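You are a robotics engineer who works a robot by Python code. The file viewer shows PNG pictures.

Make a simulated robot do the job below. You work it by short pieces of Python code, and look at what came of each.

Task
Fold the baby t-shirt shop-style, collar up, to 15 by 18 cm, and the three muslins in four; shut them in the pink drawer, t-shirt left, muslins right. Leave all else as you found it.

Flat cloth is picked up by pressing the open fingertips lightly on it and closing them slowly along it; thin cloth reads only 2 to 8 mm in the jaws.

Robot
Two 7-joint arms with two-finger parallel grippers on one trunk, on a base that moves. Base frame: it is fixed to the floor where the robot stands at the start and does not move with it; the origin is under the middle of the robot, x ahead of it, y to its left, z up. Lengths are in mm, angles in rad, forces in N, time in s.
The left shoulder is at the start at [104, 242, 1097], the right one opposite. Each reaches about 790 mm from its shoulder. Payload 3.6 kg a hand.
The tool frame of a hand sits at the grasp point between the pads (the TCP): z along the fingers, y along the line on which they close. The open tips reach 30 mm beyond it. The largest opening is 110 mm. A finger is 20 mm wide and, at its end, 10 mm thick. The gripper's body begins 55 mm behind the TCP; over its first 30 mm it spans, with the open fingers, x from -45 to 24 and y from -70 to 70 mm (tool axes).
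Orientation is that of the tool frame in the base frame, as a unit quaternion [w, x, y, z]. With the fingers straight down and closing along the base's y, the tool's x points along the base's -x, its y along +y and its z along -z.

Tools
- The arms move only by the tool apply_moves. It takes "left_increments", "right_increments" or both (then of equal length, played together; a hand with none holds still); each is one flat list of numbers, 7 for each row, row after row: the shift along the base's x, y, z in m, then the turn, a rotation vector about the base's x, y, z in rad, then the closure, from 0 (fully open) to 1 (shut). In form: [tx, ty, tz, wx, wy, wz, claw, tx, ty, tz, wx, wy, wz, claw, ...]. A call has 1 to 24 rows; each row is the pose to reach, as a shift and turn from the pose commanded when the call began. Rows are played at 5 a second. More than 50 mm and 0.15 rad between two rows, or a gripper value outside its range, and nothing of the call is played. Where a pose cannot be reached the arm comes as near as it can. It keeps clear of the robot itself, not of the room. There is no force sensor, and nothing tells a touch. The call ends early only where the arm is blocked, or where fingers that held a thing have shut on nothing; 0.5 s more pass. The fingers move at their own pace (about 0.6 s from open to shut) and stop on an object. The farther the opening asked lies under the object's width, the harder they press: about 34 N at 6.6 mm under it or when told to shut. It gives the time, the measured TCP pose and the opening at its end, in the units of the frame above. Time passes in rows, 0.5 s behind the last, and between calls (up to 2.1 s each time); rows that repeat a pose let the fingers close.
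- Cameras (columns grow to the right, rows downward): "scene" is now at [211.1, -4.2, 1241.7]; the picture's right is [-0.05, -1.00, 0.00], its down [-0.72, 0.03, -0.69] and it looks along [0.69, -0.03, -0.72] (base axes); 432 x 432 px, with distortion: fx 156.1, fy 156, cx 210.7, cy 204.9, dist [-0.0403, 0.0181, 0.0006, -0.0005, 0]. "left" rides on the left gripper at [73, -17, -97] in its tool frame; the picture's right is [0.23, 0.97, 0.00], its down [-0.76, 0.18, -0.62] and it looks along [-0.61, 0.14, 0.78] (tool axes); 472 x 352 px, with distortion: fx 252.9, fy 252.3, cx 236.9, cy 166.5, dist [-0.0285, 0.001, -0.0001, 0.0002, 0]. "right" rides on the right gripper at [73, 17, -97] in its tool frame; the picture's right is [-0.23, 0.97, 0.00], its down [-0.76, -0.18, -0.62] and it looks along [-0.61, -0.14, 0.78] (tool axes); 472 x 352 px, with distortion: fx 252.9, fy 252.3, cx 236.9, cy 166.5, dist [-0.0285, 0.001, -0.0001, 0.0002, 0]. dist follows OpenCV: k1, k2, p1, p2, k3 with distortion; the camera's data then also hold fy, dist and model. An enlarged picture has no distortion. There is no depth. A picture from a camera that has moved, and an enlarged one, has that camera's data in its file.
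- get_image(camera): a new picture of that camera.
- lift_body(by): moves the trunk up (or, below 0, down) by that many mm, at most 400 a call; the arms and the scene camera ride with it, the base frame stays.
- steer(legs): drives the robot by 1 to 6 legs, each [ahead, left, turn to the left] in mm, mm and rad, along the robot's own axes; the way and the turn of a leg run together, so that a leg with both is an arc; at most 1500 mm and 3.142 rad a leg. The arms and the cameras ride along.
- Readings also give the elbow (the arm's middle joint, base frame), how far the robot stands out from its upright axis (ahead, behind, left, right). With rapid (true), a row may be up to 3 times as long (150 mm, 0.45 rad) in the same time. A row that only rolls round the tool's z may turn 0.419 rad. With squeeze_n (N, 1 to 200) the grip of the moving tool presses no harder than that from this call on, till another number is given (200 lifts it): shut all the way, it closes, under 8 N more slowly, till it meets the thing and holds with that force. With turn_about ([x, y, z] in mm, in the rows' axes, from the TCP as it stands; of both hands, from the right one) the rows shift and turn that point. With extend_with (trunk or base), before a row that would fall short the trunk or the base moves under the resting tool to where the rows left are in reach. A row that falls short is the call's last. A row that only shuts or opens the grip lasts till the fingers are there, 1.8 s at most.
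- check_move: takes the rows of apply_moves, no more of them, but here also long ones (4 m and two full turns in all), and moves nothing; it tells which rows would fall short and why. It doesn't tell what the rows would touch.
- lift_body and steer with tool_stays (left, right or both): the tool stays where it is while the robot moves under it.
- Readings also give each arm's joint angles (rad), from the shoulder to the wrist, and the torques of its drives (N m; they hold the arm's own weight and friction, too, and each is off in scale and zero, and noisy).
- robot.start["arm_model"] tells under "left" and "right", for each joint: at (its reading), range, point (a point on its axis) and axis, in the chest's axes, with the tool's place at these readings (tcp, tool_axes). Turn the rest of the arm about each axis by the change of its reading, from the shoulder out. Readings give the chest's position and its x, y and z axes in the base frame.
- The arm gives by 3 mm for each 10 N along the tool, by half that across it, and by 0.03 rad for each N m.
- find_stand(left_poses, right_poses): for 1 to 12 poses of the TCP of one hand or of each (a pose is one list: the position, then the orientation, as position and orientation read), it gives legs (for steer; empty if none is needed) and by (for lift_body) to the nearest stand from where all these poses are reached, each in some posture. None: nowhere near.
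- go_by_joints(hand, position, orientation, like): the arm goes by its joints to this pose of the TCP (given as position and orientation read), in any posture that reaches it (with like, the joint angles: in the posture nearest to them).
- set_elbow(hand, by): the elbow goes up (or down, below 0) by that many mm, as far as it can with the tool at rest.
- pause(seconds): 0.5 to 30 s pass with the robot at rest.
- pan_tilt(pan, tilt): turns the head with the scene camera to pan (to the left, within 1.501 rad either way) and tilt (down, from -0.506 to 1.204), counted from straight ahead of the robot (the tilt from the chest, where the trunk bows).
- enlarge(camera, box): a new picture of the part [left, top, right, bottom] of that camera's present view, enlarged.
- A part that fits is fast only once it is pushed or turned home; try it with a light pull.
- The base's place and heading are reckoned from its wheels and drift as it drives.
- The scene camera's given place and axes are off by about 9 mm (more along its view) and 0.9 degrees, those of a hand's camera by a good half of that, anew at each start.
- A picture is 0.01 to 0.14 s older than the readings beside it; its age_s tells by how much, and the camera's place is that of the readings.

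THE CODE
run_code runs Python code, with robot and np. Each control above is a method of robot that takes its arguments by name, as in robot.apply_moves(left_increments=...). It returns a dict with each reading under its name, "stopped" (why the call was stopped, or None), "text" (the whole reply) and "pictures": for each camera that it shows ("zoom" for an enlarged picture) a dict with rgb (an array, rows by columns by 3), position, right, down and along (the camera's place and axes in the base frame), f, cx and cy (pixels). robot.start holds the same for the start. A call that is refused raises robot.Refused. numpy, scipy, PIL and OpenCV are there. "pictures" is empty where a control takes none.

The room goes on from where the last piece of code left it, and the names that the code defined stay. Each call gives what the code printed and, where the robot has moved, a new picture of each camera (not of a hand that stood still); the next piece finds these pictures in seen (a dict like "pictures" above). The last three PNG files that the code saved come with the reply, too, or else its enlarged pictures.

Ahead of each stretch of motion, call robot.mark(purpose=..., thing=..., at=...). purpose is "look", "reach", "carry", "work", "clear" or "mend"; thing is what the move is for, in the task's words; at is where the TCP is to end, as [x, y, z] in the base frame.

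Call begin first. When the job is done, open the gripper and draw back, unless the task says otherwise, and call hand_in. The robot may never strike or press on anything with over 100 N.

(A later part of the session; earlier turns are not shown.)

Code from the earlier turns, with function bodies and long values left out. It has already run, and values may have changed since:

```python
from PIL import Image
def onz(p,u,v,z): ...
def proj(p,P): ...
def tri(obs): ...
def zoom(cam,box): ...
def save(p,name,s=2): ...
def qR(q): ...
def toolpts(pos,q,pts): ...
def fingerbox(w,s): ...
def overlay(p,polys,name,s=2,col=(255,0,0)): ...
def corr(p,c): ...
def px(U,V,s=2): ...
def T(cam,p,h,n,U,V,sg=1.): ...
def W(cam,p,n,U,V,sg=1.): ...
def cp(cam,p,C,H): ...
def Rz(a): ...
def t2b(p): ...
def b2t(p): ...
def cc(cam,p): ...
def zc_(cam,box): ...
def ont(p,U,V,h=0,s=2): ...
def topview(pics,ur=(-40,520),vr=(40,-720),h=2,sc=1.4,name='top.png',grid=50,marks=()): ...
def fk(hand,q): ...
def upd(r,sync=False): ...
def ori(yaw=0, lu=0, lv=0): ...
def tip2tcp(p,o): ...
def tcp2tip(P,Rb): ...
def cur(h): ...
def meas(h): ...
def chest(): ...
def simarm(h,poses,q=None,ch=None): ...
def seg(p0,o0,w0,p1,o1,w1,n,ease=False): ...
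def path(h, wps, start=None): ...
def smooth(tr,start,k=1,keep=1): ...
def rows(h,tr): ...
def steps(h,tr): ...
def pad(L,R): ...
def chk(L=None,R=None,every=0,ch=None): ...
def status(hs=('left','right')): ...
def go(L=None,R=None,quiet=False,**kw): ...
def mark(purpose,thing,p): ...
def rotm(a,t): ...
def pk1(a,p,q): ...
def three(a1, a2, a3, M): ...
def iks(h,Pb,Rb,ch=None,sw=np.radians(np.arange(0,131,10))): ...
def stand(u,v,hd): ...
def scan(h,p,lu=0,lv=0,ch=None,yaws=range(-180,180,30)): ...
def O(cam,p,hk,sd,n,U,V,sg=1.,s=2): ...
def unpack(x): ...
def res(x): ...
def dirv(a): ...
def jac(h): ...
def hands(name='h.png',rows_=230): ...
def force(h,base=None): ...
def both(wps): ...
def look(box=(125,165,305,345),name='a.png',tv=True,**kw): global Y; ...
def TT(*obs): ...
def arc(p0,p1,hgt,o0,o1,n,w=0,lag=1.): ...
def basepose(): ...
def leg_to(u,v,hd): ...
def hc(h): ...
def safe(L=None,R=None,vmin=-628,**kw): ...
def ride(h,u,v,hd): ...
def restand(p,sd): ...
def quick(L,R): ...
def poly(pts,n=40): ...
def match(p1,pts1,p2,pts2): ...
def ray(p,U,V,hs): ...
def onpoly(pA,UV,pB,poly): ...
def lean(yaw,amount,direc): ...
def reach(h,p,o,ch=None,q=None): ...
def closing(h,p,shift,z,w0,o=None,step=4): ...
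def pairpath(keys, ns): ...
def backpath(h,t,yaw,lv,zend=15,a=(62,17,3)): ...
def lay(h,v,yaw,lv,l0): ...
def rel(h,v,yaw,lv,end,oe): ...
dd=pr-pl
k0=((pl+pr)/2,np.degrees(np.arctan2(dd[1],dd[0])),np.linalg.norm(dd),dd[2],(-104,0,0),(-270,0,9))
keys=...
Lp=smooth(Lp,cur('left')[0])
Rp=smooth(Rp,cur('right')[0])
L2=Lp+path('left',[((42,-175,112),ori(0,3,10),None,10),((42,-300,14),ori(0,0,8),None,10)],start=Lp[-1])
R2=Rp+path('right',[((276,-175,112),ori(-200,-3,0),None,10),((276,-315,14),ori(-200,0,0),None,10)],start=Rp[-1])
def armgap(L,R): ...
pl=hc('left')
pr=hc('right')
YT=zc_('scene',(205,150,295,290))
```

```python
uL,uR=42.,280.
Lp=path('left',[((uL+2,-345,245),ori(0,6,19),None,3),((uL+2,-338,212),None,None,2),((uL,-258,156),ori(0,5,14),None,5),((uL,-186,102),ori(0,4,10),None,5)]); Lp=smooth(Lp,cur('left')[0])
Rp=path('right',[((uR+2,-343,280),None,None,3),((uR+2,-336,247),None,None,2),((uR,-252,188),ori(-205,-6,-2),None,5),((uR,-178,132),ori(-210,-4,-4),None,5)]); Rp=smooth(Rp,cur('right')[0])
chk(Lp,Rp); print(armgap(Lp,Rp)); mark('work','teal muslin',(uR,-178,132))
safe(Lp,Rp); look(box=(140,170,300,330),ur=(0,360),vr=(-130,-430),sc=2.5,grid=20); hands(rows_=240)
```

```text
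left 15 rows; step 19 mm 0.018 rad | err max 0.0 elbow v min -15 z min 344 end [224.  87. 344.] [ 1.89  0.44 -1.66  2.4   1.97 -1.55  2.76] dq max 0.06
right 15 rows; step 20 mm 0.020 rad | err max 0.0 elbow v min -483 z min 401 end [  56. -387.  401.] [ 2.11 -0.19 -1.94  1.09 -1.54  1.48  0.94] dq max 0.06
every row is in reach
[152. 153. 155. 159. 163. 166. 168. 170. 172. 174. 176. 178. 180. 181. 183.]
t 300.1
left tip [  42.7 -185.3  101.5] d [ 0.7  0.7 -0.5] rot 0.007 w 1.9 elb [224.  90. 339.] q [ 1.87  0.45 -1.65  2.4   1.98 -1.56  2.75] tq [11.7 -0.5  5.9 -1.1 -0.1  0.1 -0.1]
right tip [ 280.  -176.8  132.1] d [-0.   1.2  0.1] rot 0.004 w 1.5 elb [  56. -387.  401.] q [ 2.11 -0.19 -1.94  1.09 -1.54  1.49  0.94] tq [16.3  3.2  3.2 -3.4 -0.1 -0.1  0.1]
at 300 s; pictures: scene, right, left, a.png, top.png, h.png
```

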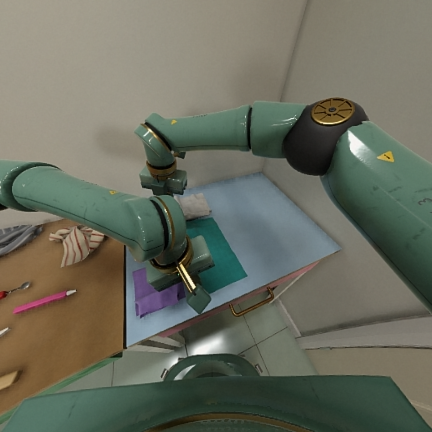

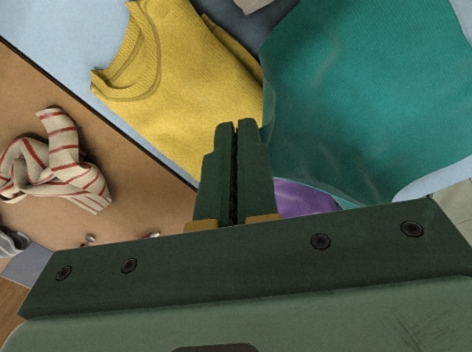

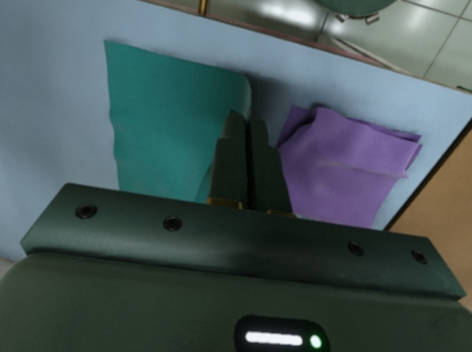

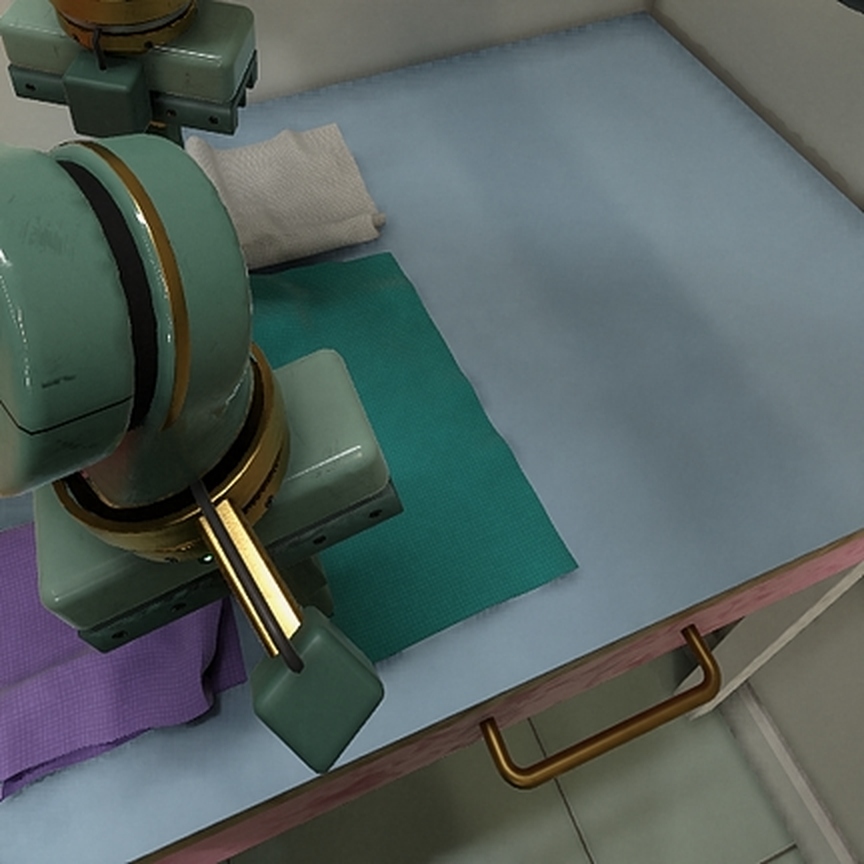

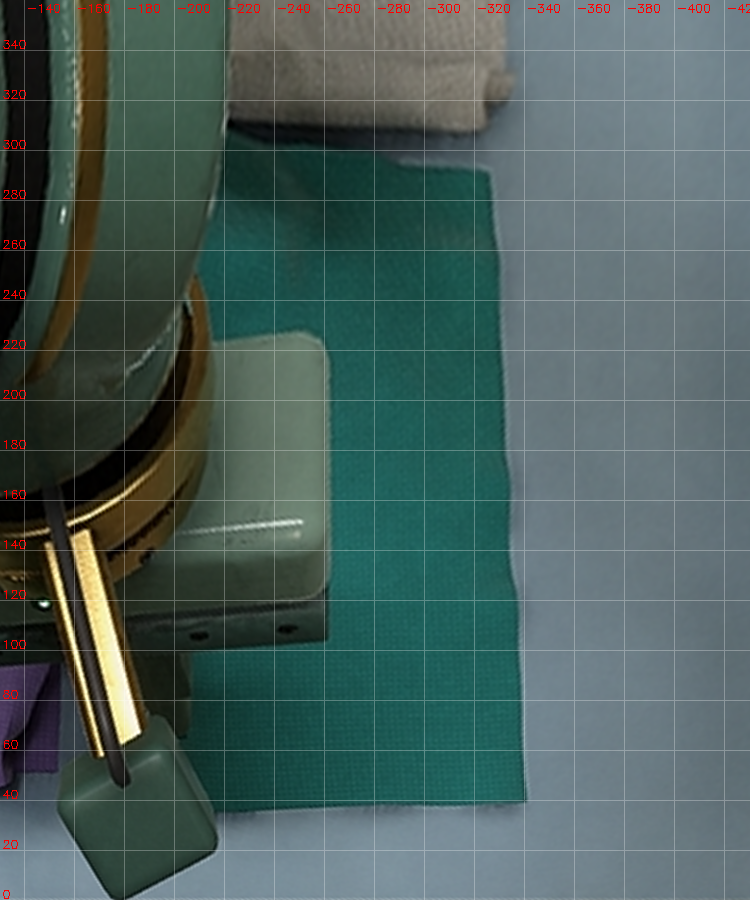

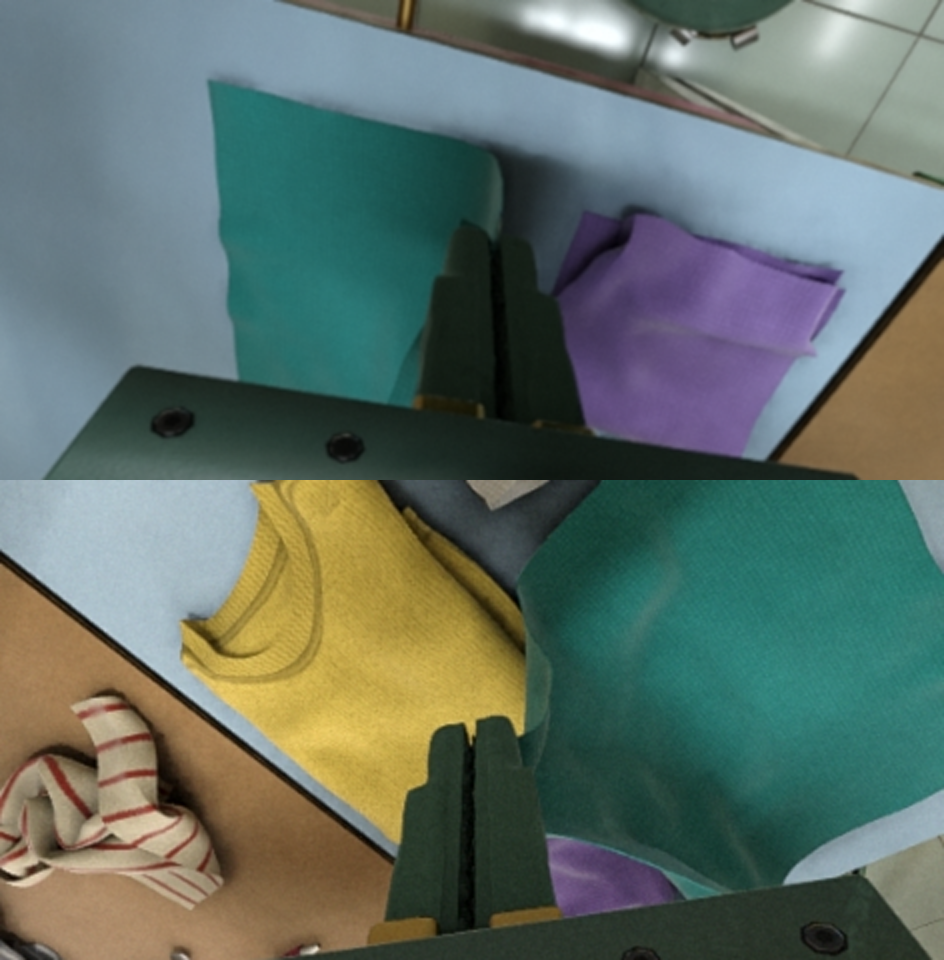

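```python
pl=hc('left'); print(ont(pl,209,80,1))
D_=np.array([38,-341,0.]);C_=np.array([290,-327,0.]); e1=(C_-D_)/np.linalg.norm(C_-D_); e2=np.array([-e1[1],e1[0],0])
tL=D_+10*e1+45*e2; tR=C_-6*e1+17*e2; print(tL,tR,np.linalg.norm(tL-tR))
Lp=path('left',[(tL+56*e2+[0,0,76],ori(2,2,10),None,5),(tL+16*e2+[0,0,35],ori(3,0,6),None,4),(tL+2*e2+[0,0,14],ori(3,0,3),None,3,'e')]); Lp=smooth(Lp,cur('left')[0],k=2)
Rp=path('right',[(tR+70*e2+[0,0,98],ori(-217,-2,0),None,5),(tR+19*e2+[0,0,42],ori(-222,0,2),None,4),(tR+2*e2+[0,0,15],ori(-224,0,2),None,3,'e')]); Rp=smooth(Rp,cur('right')[0],k=2)
mark('work','teal muslin',tR+[0,0,15])
chk(Lp,Rp); print(armgap(Lp,Rp)); safe(Lp,Rp); look(box=(140,170,300,330),ur=(0,360),vr=(-130,-430),sc=2.5,grid=20); hands(rows_=240)
```

```text
[  37.5 -336.8    1. ]
[  45.488 -295.515    0.   ] [ 283.066 -310.359    0.   ] 238.0410996928065
left 12 rows; step 14 mm 0.021 rad | err max 0.1 elbow v min -42 z min 292 end [197. -42. 292.] [ 1.73  0.01 -1.8   1.89  1.87 -1.6   2.77] dq max 0.05
right 12 rows; step 18 mm 0.029 rad | err max 0.1 elbow v min -446 z min 343 end [  57. -446.  343.] [ 1.92 -0.02 -2.12  1.1  -1.62  1.38  1.06] dq max 0.02
every row is in reach
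[183. 183. 182. 182. 182. 180. 177. 174. 171. 168. 165. 161.]
t 303.1
left tip [  45.8 -293.8   14. ] d [ 0.4 -0.3 -0. ] rot 0.008 w 1.9 elb [198. -41. 292.] q [ 1.73  0.02 -1.79  1.89  1.87 -1.59  2.76] tq [12.1 -0.4  7.  -0.1 -0.1  0.1 -0.1]
right tip [ 283.2 -308.    15.9] d [0.2 0.4 0.9] rot 0.002 w 1.5 elb [  57. -447.  344.] q [ 1.92 -0.02 -2.11  1.1  -1.62  1.39  1.06] tq [18.3  1.2  3.  -2.6 -0.2 -0.   0.2]
at 303 s; pictures: scene, right, left, a.png, top.png, h.png
```

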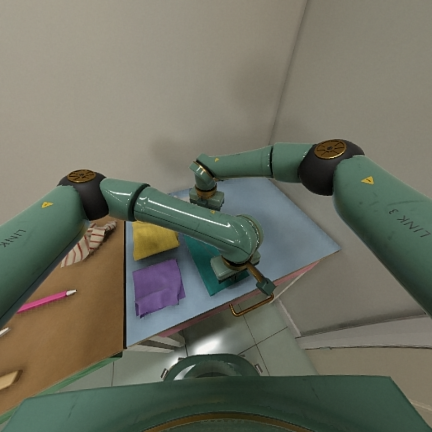

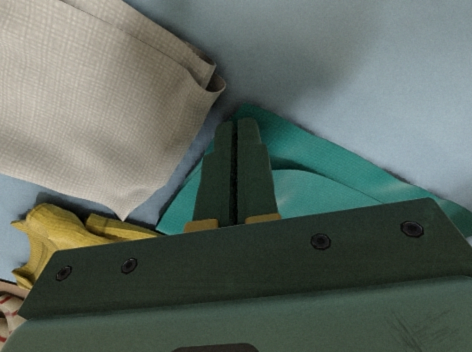

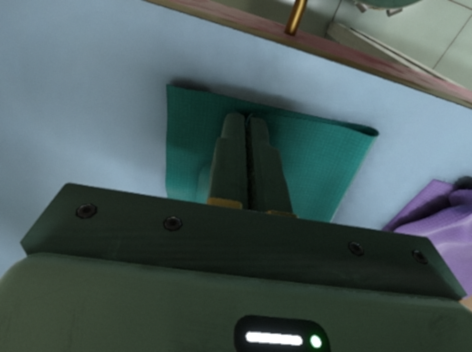

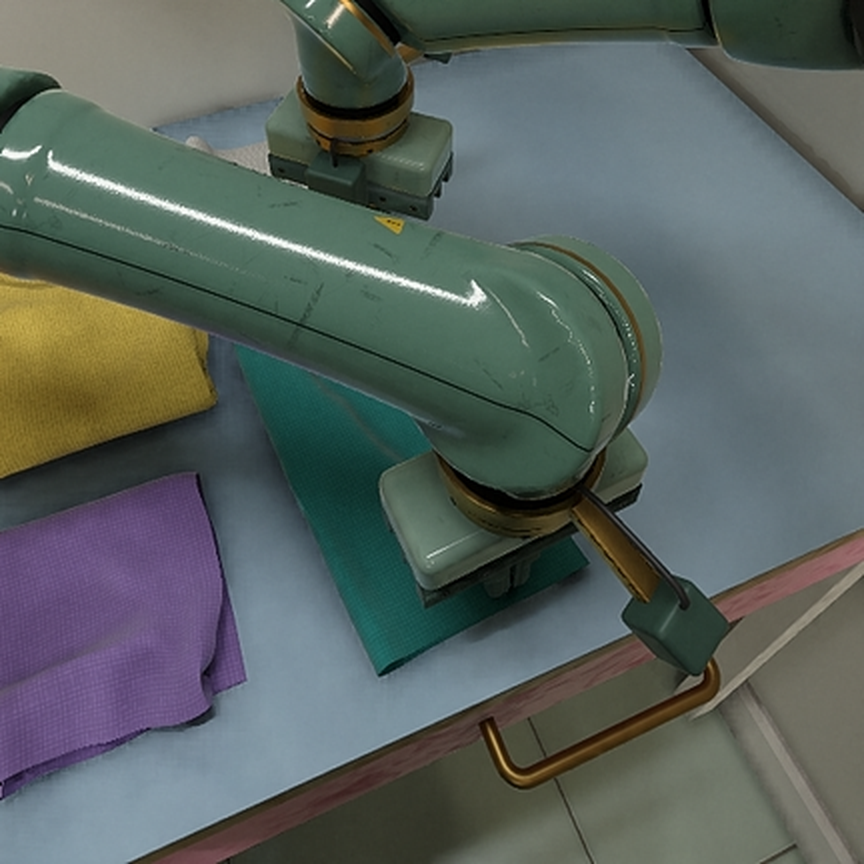

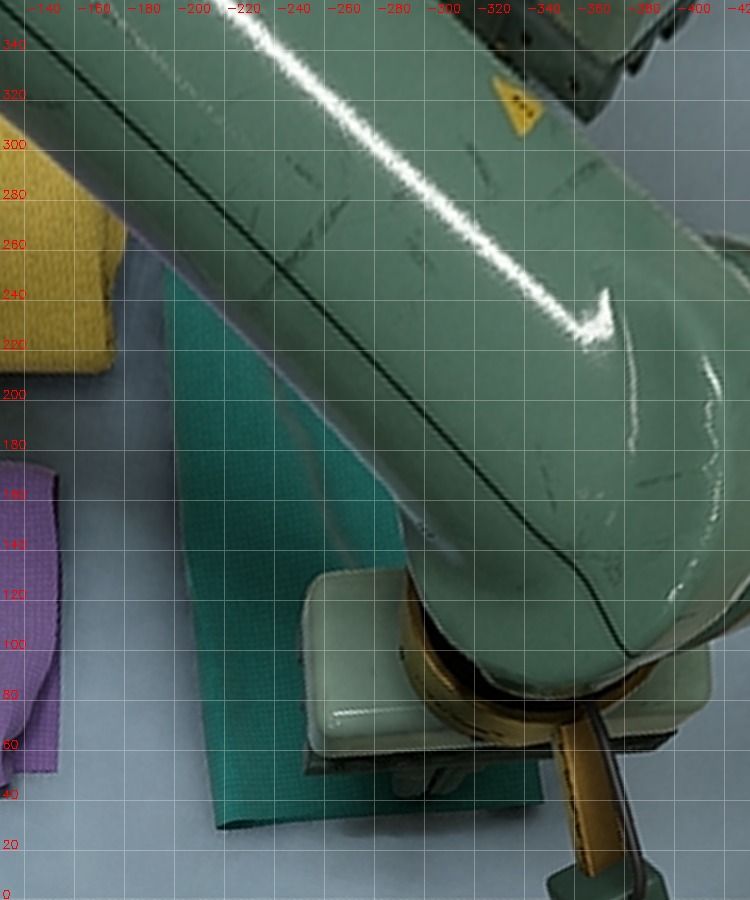

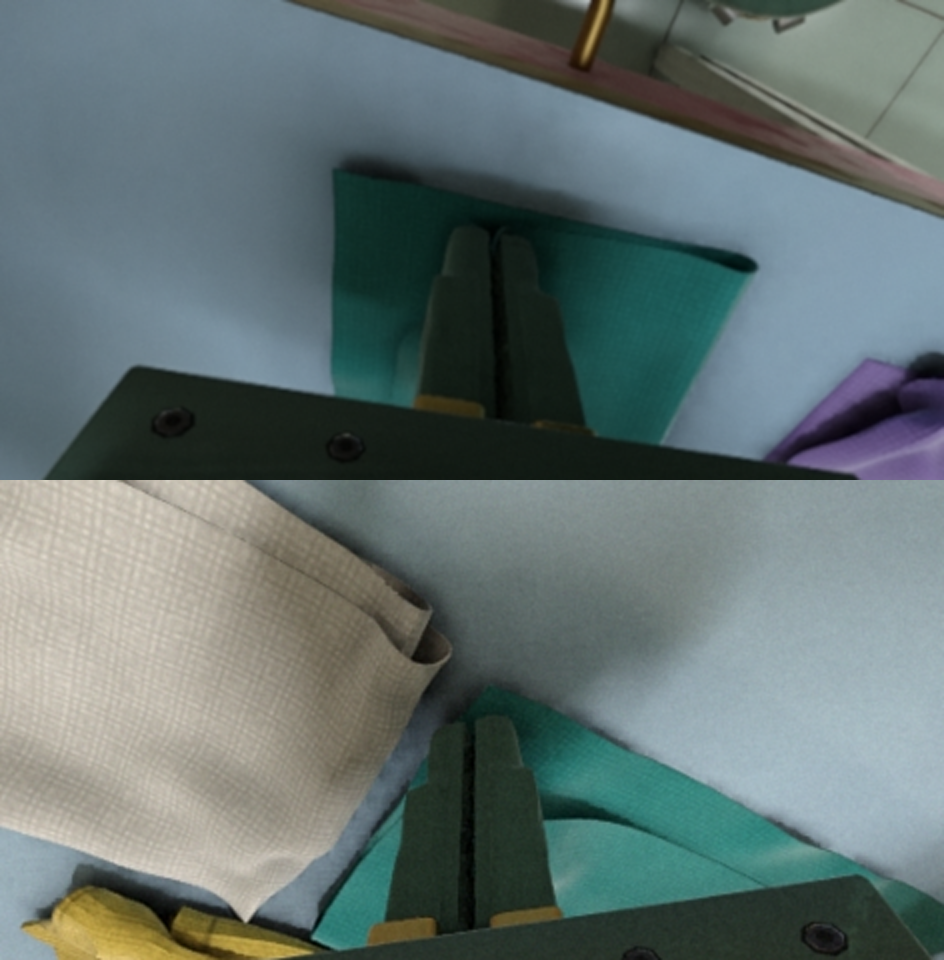

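```python
pl=hc('left'); pr=hc('right')
topview([pr],ur=(10,330),vr=(-180,-370),sc=2.6,grid=20,h=2,name='t1.png')
topview([pl],ur=(10,330),vr=(-180,-370),sc=2.6,grid=20,h=2,name='t2.png')
Image.fromarray(np.hstack([np.array(Image.open('t1.png')),np.array(Image.open('t2.png'))])).save('top.png')
print('bottom near',ont(pl,334,168,2),'fold near',ont(pl,757,267,5),'bottom far',ont(pr,489,686-480,2),'fold far',ont(pr,312,936-480,6))
print('top edge',ont(pr,700,852-480,4),ont(pr,765,885-480,4),'bottom edge',ont(pr,800,842-480,2))
```

```text
bottom near [  35.3 -344.5    2. ] fold near [  26.5 -211.2    5. ] bottom far [ 287.8 -324.1    2. ] fold far [ 290.  -192.1    6. ]
top edge [ 184.3 -312.6    4. ] [ 147.9 -314.4    4. ] bottom edge [ 153.2 -335.9    2. ]
at 303 s; pictures: t1.png, t2.png, top.png
```

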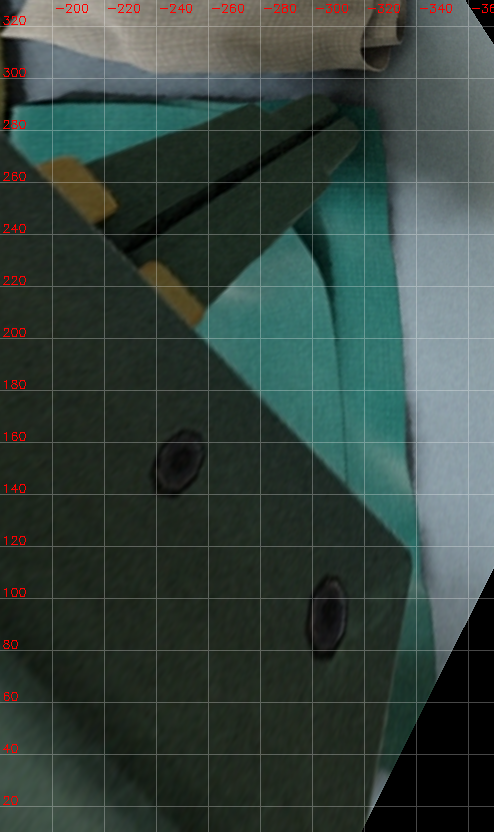

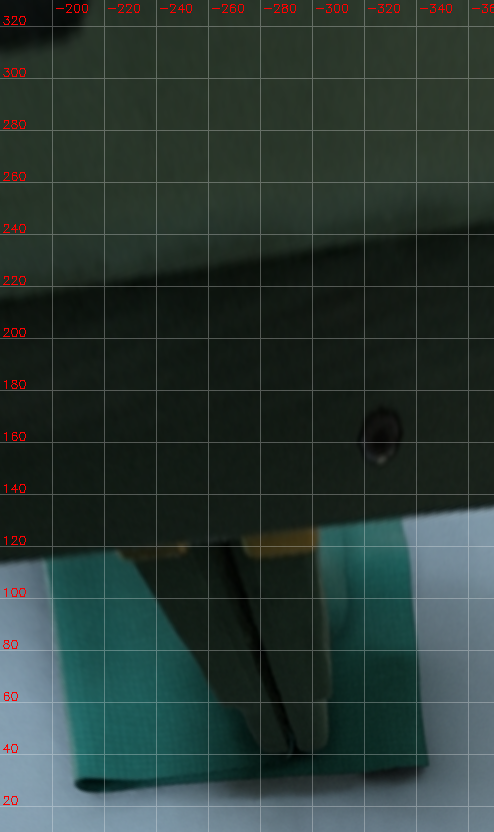

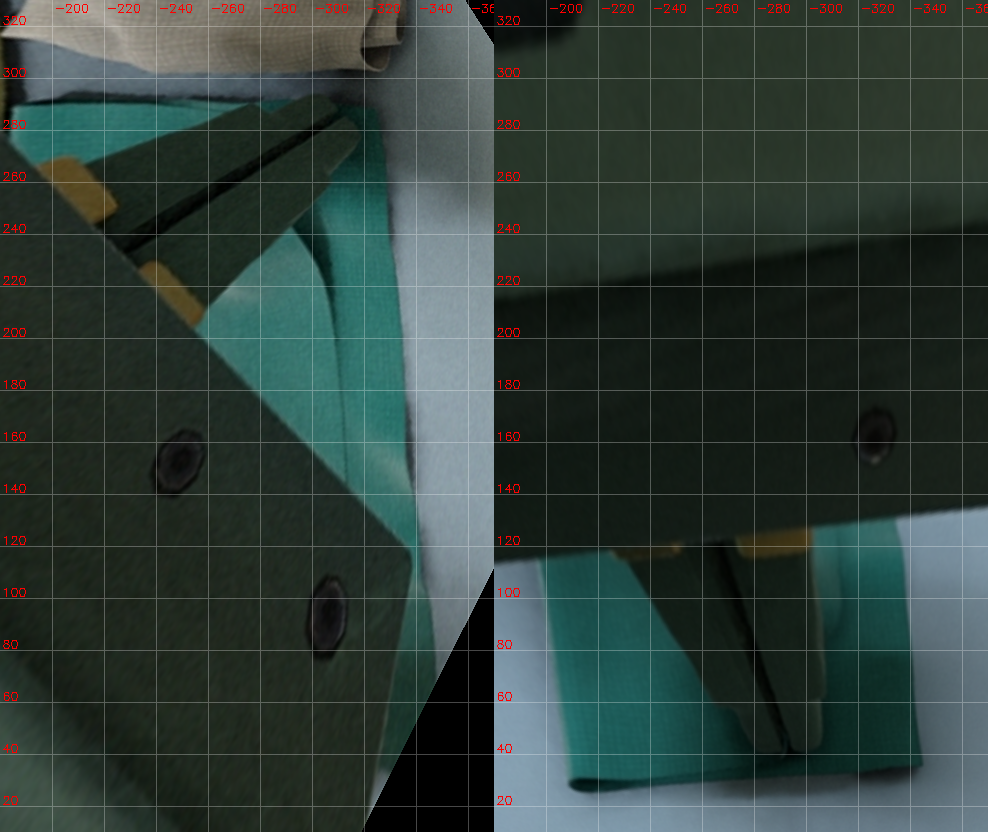

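```python
pL=np.array([45,-307,12.]); pR=np.array([285,-321,14.])
Lp=path('left',[(pL,ori(4,0,2),0,3),(pL+[0,-1,-3],None,0,1),(pL+[1,-13,-3],None,33,4),(pL+[1,-13,22],None,None,2),((115,-235,75),ori(-40,0,8),40,6)])
Rp=path('right',[(pR,None,0,3),(pR+[0,0,-1],None,0,1),(pR+[2,-3,0],None,26,4),(pR+[4,-8,26],None,None,2),((215,-372,75),ori(-258,0,-4),40,6)])
mark('clear','teal muslin',(215,-372,75))
chk(Lp,Rp); print(armgap(Lp,Rp)); safe(Lp,Rp); look(box=(140,170,300,330),ur=(0,360),vr=(-130,-430),sc=2.5,grid=20); hands(rows_=240)
```

```text
left 16 rows; step 20 mm 0.129 rad | err max 0.1 elbow v min -66 z min 289 end [223.  64. 298.] [ 1.73  0.37 -1.59  2.08  1.95 -1.73  1.89] dq max 0.16
right 16 rows; step 16 mm 0.100 rad | err max 0.0 elbow v min -553 z min 341 end [  -0. -553.  394.] [ 2.1   0.37 -2.07  1.58 -1.61  1.35  1.72] dq max 0.13
every row is in reach
[160. 158. 156. 156. 155. 153. 151. 150. 150. 149. 161. 172. 182. 183. 181. 185.]
t 306.8
left tip [ 116.2 -234.    74.4] d [ 1.2  1.  -0.6] rot 0.007 w 39.6 elb [223.  65. 300.] q [ 1.74  0.37 -1.6   2.08  1.95 -1.72  1.88] tq [13.5 -0.1  6.9 -0.4  0.  -0.  -0.1]
right tip [ 215.9 -370.8   75.3] d [0.9 1.2 0.3] rot 0.009 w 40.3 elb [   0. -551.  398.] q [ 2.11  0.36 -2.09  1.59 -1.59  1.33  1.74] tq [17.1  1.1  3.6 -2.1  0.1  0.   0.1]
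at 307 s; pictures: scene, right, left, a.png, top.png, h.png
```

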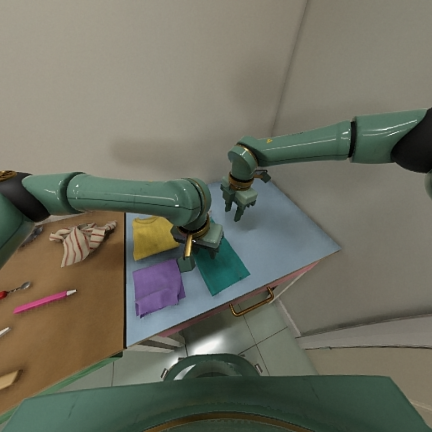

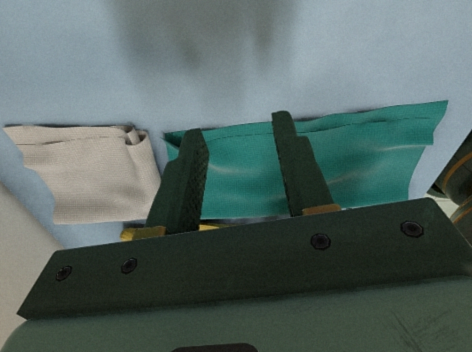

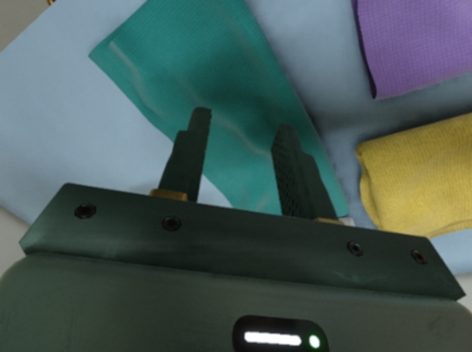

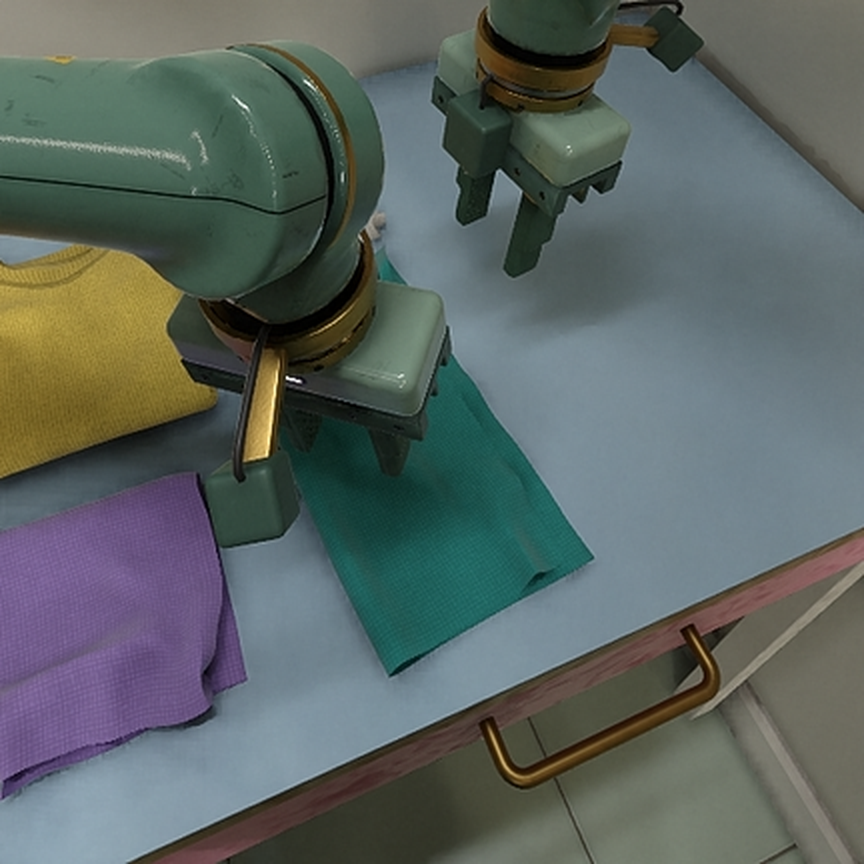

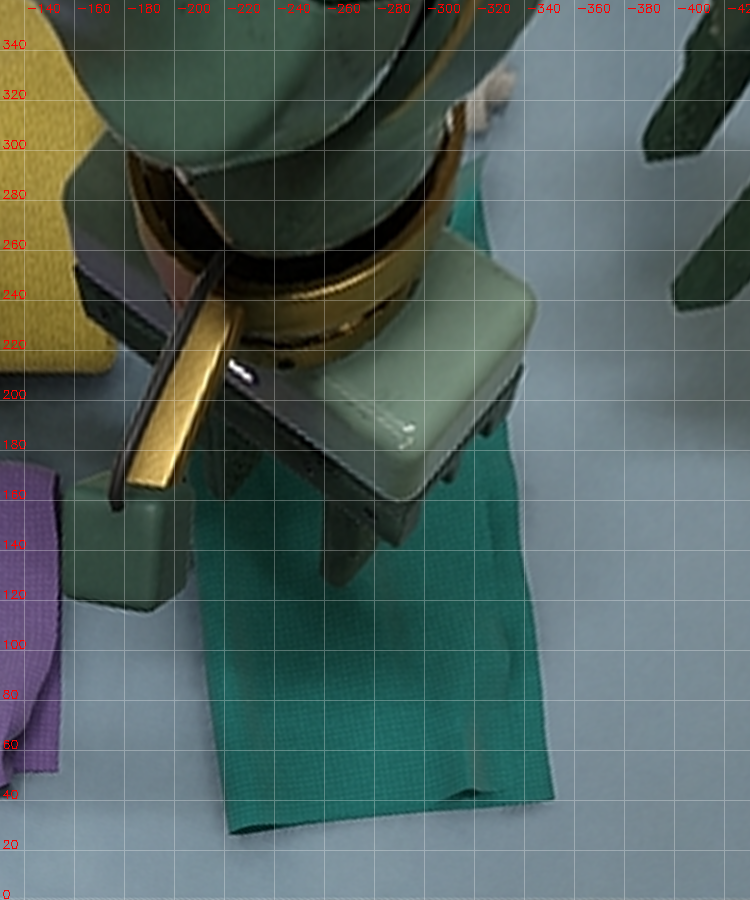

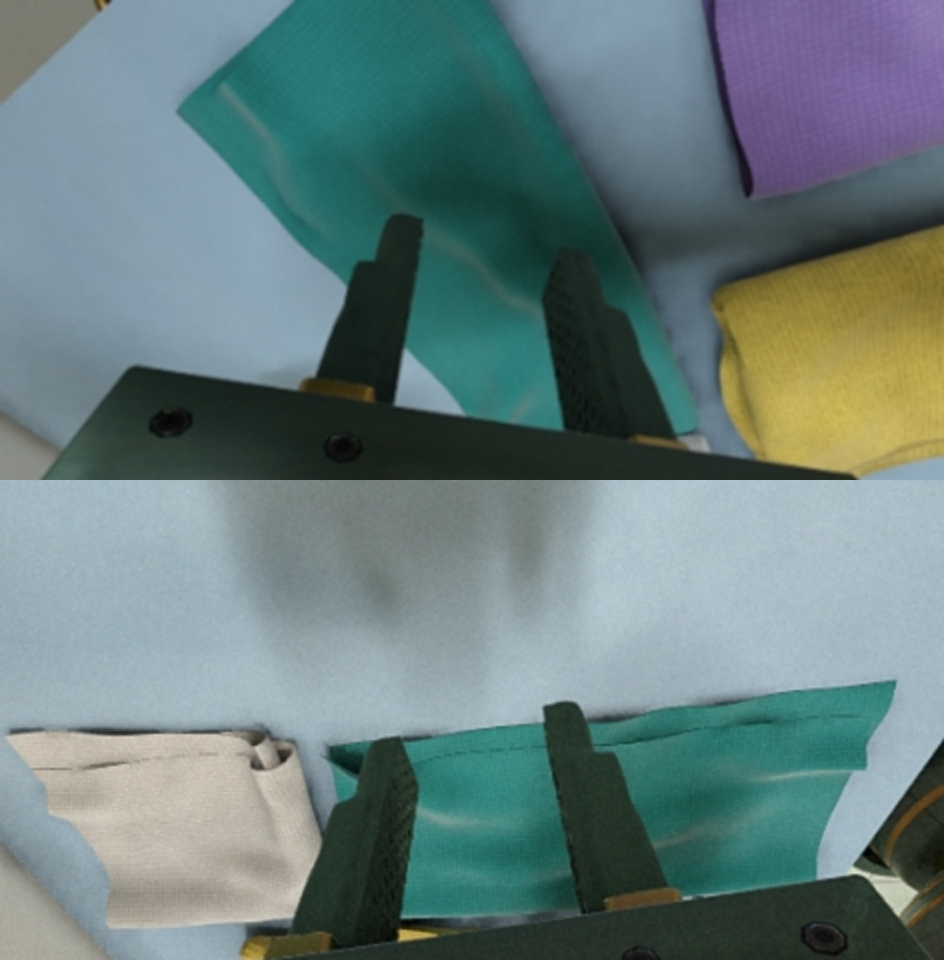

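```python
pr=hc('right'); pl=hc('left')
on,of=ont(pr,896,680-480,1),ont(pr,327,747-480,3); print('open',on,of,(on+of)/2)
print('closed near',ont(Y,390,676,4),'closed far',ont(pl,697,430,7))
ax=dirv(6)
gR=np.array([162.5,-326.5,0.])+7*ax; gL=np.array([157,-213,0.])+7*ax; oL=ori(-84,0,3); oR=ori(-264,0,-5)
Lp=path('left',[(gL+[0,4,48],oL,42,6),(gL+[0,0,24],None,None,2)])
Rp=path('right',[(gR+[0,-4,45],oR,42,6),(gR+[0,0,20],None,None,2)])
mark('reach','teal muslin',gR+[0,0,4]); print(armgap(Lp,Rp))
safe(Lp,Rp)
pl=hc('left'); pr=hc('right')
topview([pl],ur=(110,220),vr=(-175,-255),sc=6,grid=10,h=5,name='t1.png'); topview([pr],ur=(115,225),vr=(-285,-365),sc=6,grid=10,h=2,name='t2.png')
Image.fromarray(np.hstack([np.array(Image.open('t1.png')),np.array(Image.open('t2.png'))])).save('top.png'); hands(rows_=240); look(box=(140,170,300,330),tv=False)
```

```text
open [  36.3 -352.5    1. ] [ 287.  -324.8    3. ] [ 161.65 -338.65    2.  ]
closed near [  25.9 -222.3    4. ] closed far [ 304.8 -199.     7. ]
[173. 163. 154. 146. 139. 134. 130. 126.]
t 308.9
left tip [ 165.  -211.7   23. ] d [ 1.1  0.5 -1. ] rot 0.005 w 42.5 elb [215.  86. 245.] q [ 1.54  0.42 -1.53  1.94  1.9  -1.87  0.97] tq [13.9 -0.4  7.   1.  -0.2  0.2 -0.1]
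right tip [ 169.4 -324.6   19.8] d [-0.1  1.2 -0.2] rot 0.003 w 40.3 elb [  10. -547.  371.] q [ 2.02  0.34 -2.1   1.77 -1.72  1.19  2.13] tq [16.   1.   3.9 -1.  -0.  -0.1  0.1]
at 309 s; pictures: scene, right, left, top.png, h.png, a.png
```

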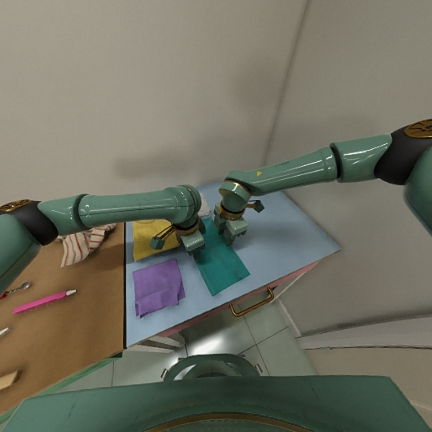

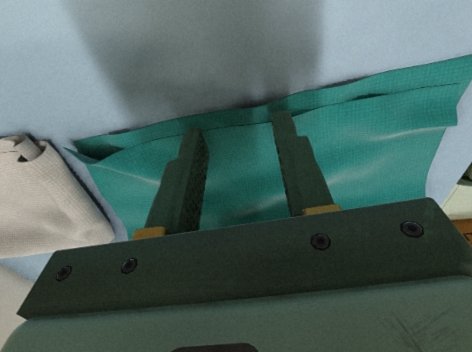

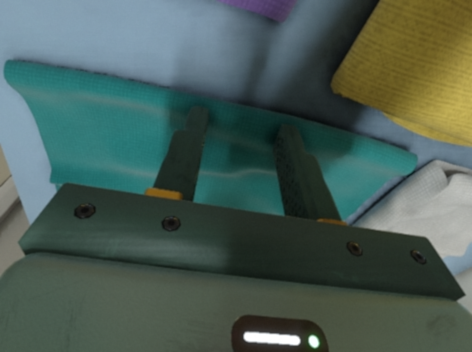

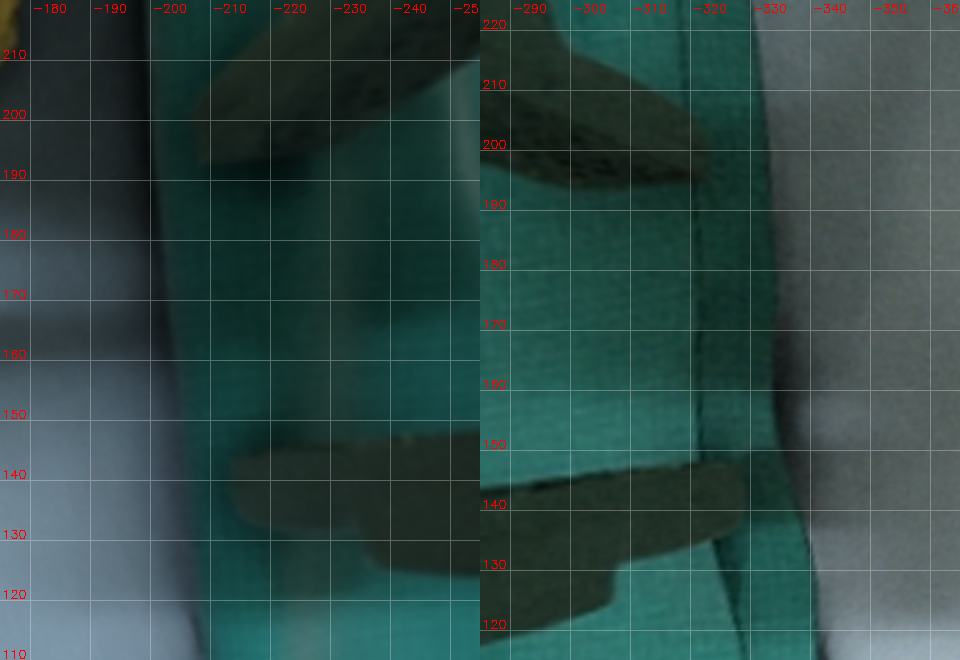

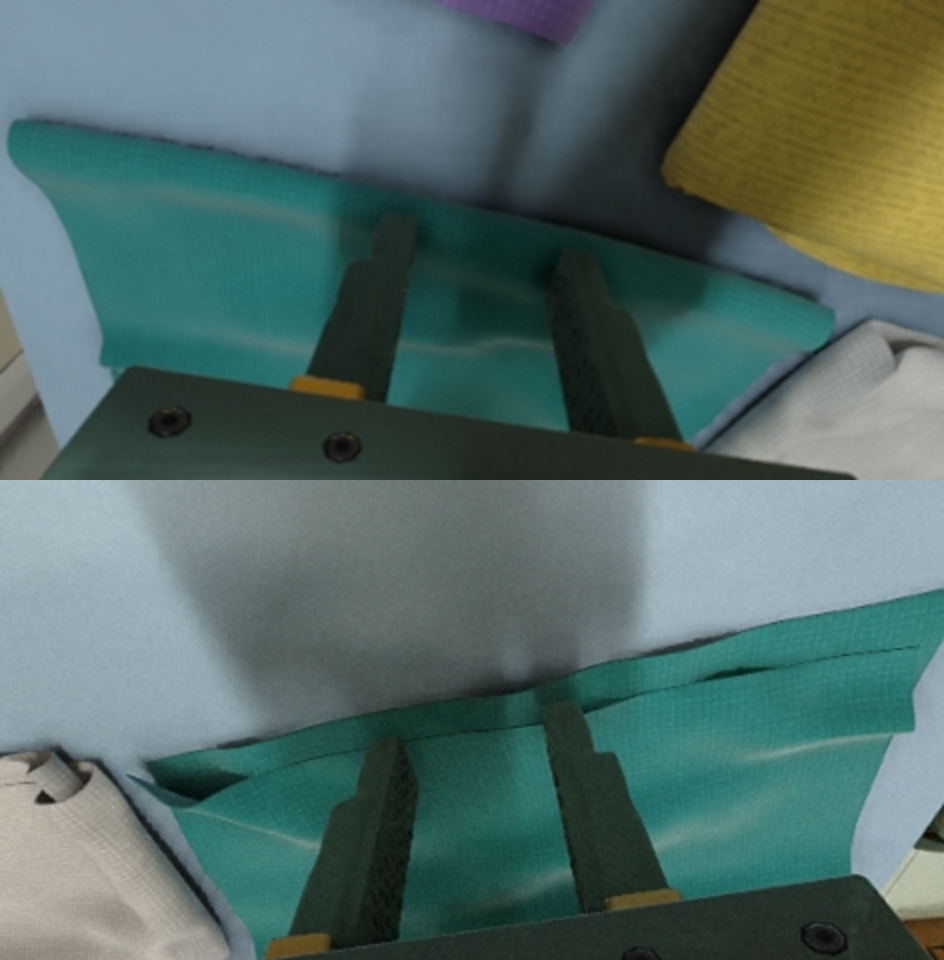

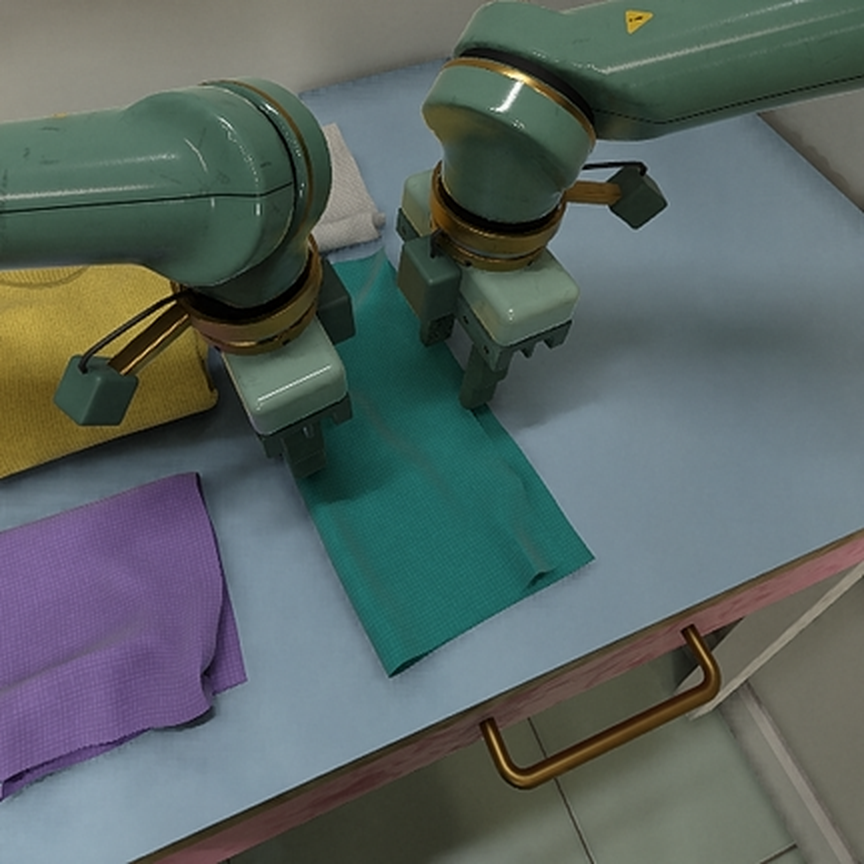

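```python
a,b=ont(pl,12,135,8),ont(pl,832,315,8); print(a,b,(a+b)/2)
gL=np.array([(a[0]+b[0])/2+6,-212.0,0.]); gR=np.array([168.5,-326.5,0.]); print(gL)
assert 158<gL[0]<170
Lp=path('left',[(gL+[0,0,9],None,None,1),(gL+[0,0,1],None,None,2)])+closing('left',gL,10*ax,1,42,oL)
Rp=path('right',[(gR+[0,0,9],None,None,1),(gR+[0,0,1],None,None,2)])+closing('right',gR,10*ax,1,42,oR)
mark('work','teal muslin',gR+[0,0,4])
safe(Lp,Rp); hands(rows_=240); look(box=(160,185,280,305),tv=False)
```

```text
[  24.2 -224.2    8. ] [ 295.4 -200.1    8. ] [ 159.8  -212.15    8.  ]
[ 165.8 -212.     0. ]
t 313.5
left tip [ 174.3 -211.2    6. ] d [-1.4 -0.3  5. ] rot 0.001 w 8.1 elb [212.  87. 234.] q [ 1.5   0.42 -1.53  1.89  1.85 -1.84  0.91] tq [10.1  2.   3.  -1.  -0.7 -0.4 -0.2]
right tip [ 177.1 -324.3    5.4] d [-1.4  1.2  4.4] rot 0.009 w 1.9 elb [  16. -541.  359.] q [ 1.98  0.31 -2.1   1.71 -1.73  1.18  2.11] tq [12.8  0.7  1.8 -1.5 -0.8 -0.3  0.1]
at 314 s; pictures: scene, right, left, h.png, a.png
```

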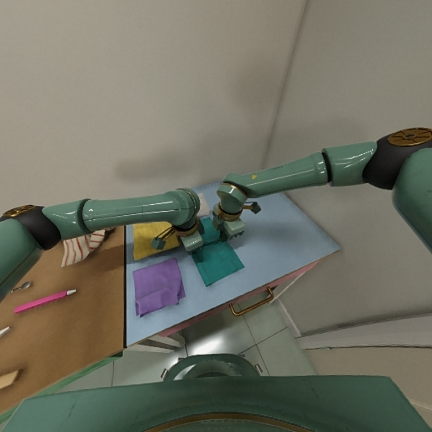

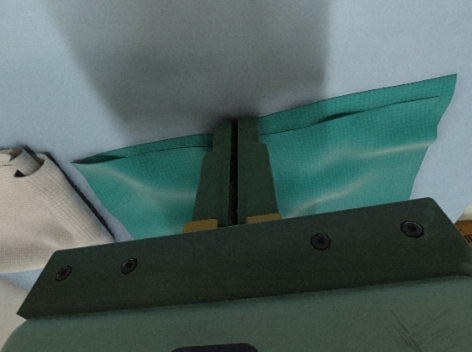

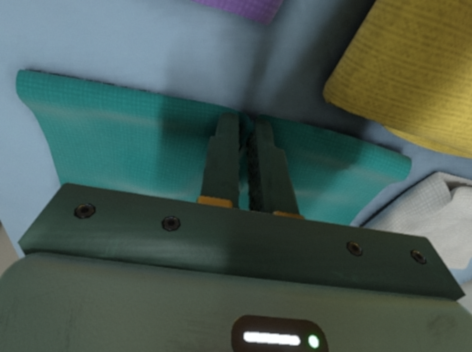

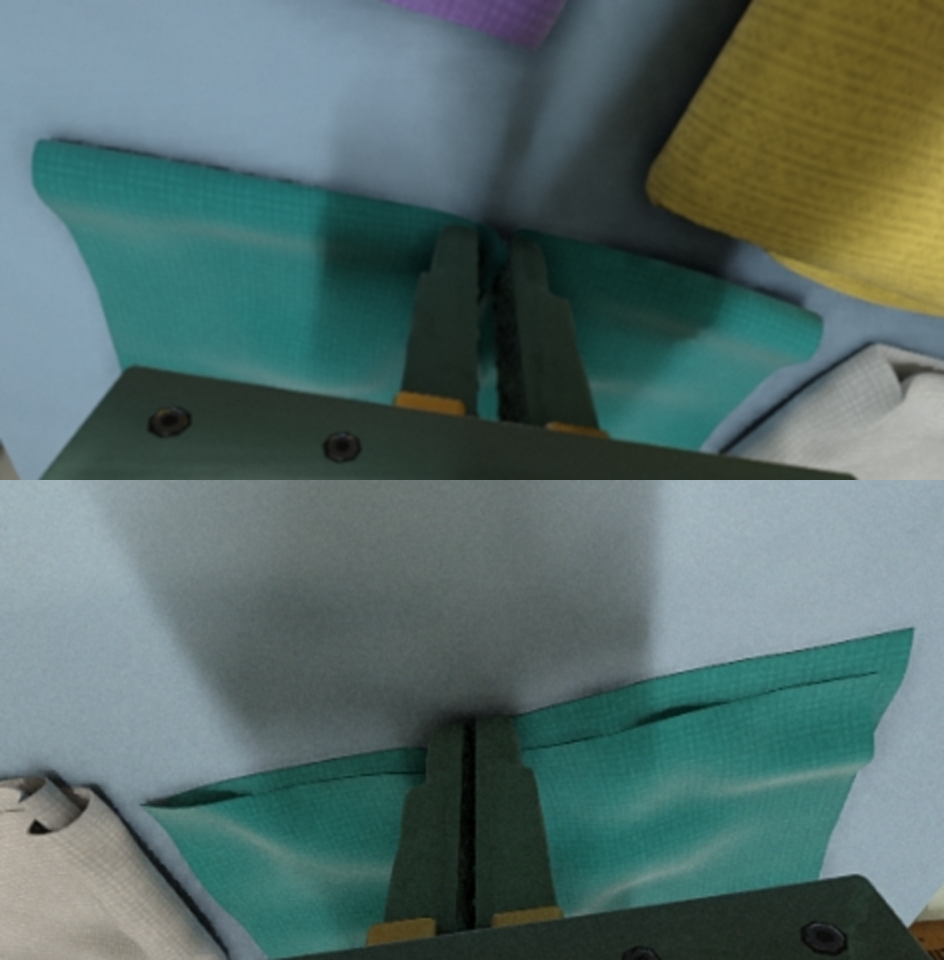

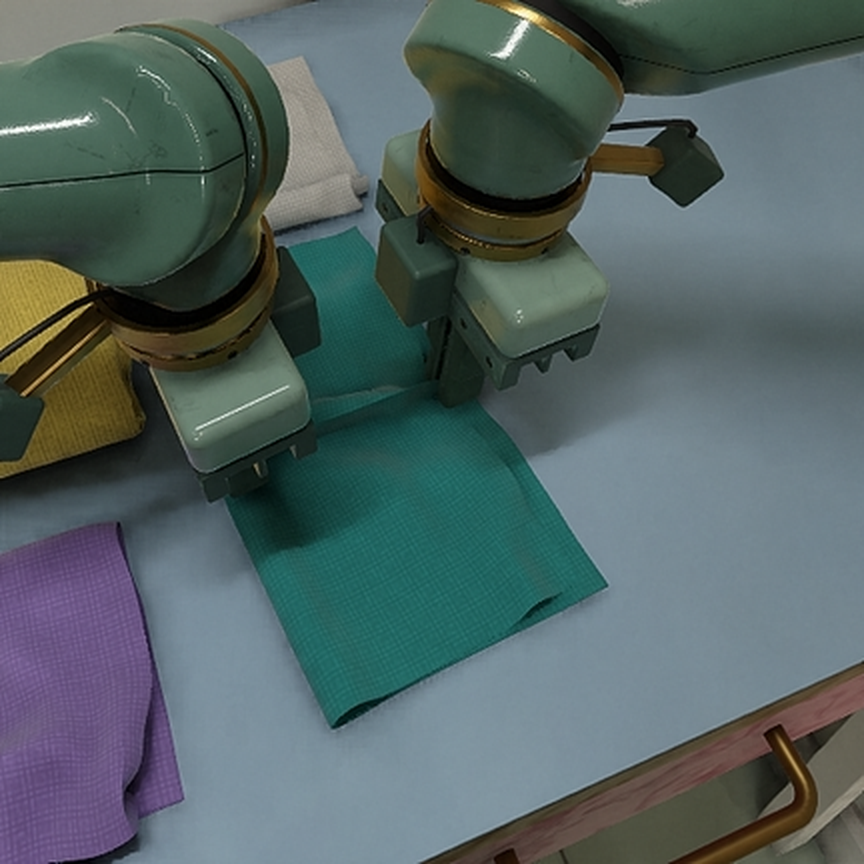

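```python
pL=meas('left')[0]*[1,1,0]; pR=meas('right')[0]*[1,1,0]+[0,-1,0]
Lp=path('left',[(pL+[0,0,16],None,0,1),(pL+[8,-6,80],ori(-86,-4,4),0,4),((222,-240,146),ori(-90,-14,5),0,5,'e')]); Lp=Lp[:1]+smooth(Lp[1:],Lp[0][0])
Rp=path('right',[(pR+[0,0,16],None,0,1),(pR+[7,-6,80],ori(-266,-4,-5),0,4),((222,-354,146),ori(-270,-14,-4),0,5,'e')]); Rp=Rp[:1]+smooth(Rp[1:],Rp[0][0])
mark('work','teal muslin',(222,-354,146)); chk(Lp,Rp); print(armgap(Lp,Rp))
safe(Lp,Rp); hands(rows_=240); look(box=(160,160,290,290),tv=False)
```

```text
left 10 rows; step 18 mm 0.047 rad | err max 0.1 elbow v min 62 z min 241 end [222.  62. 331.] [ 1.83  0.36 -1.48  1.88  2.03 -2.02  0.94] dq max 0.04
right 10 rows; step 18 mm 0.046 rad | err max 0.1 elbow v min -565 z min 365 end [ -29. -565.  436.] [ 2.25  0.44 -2.01  1.8  -1.73  1.25  2.17] dq max 0.03
every row is in reach
[126. 127. 127. 127. 128. 128. 128. 128. 128. 128.]
t 315.9
left tip [ 222.  -239.6  146.3] d [-0.   0.4  0.3] rot 0.008 w 2.6 elb [224.  61. 333.] q [ 1.84  0.36 -1.48  1.88  2.05 -2.02  0.95] tq [14.6  0.1  7.2 -0.9 -0.3 -0.2 -0.1]
right tip [ 222.6 -353.3  146.4] d [0.6 0.7 0.4] rot 0.005 w 1.9 elb [ -28. -565.  438.] q [ 2.26  0.44 -2.02  1.81 -1.72  1.24  2.18] tq [15.8  0.3  3.9 -3.  -0.4 -0.1  0.1]
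at 317 s; pictures: scene, right, left, h.png, a.png
```

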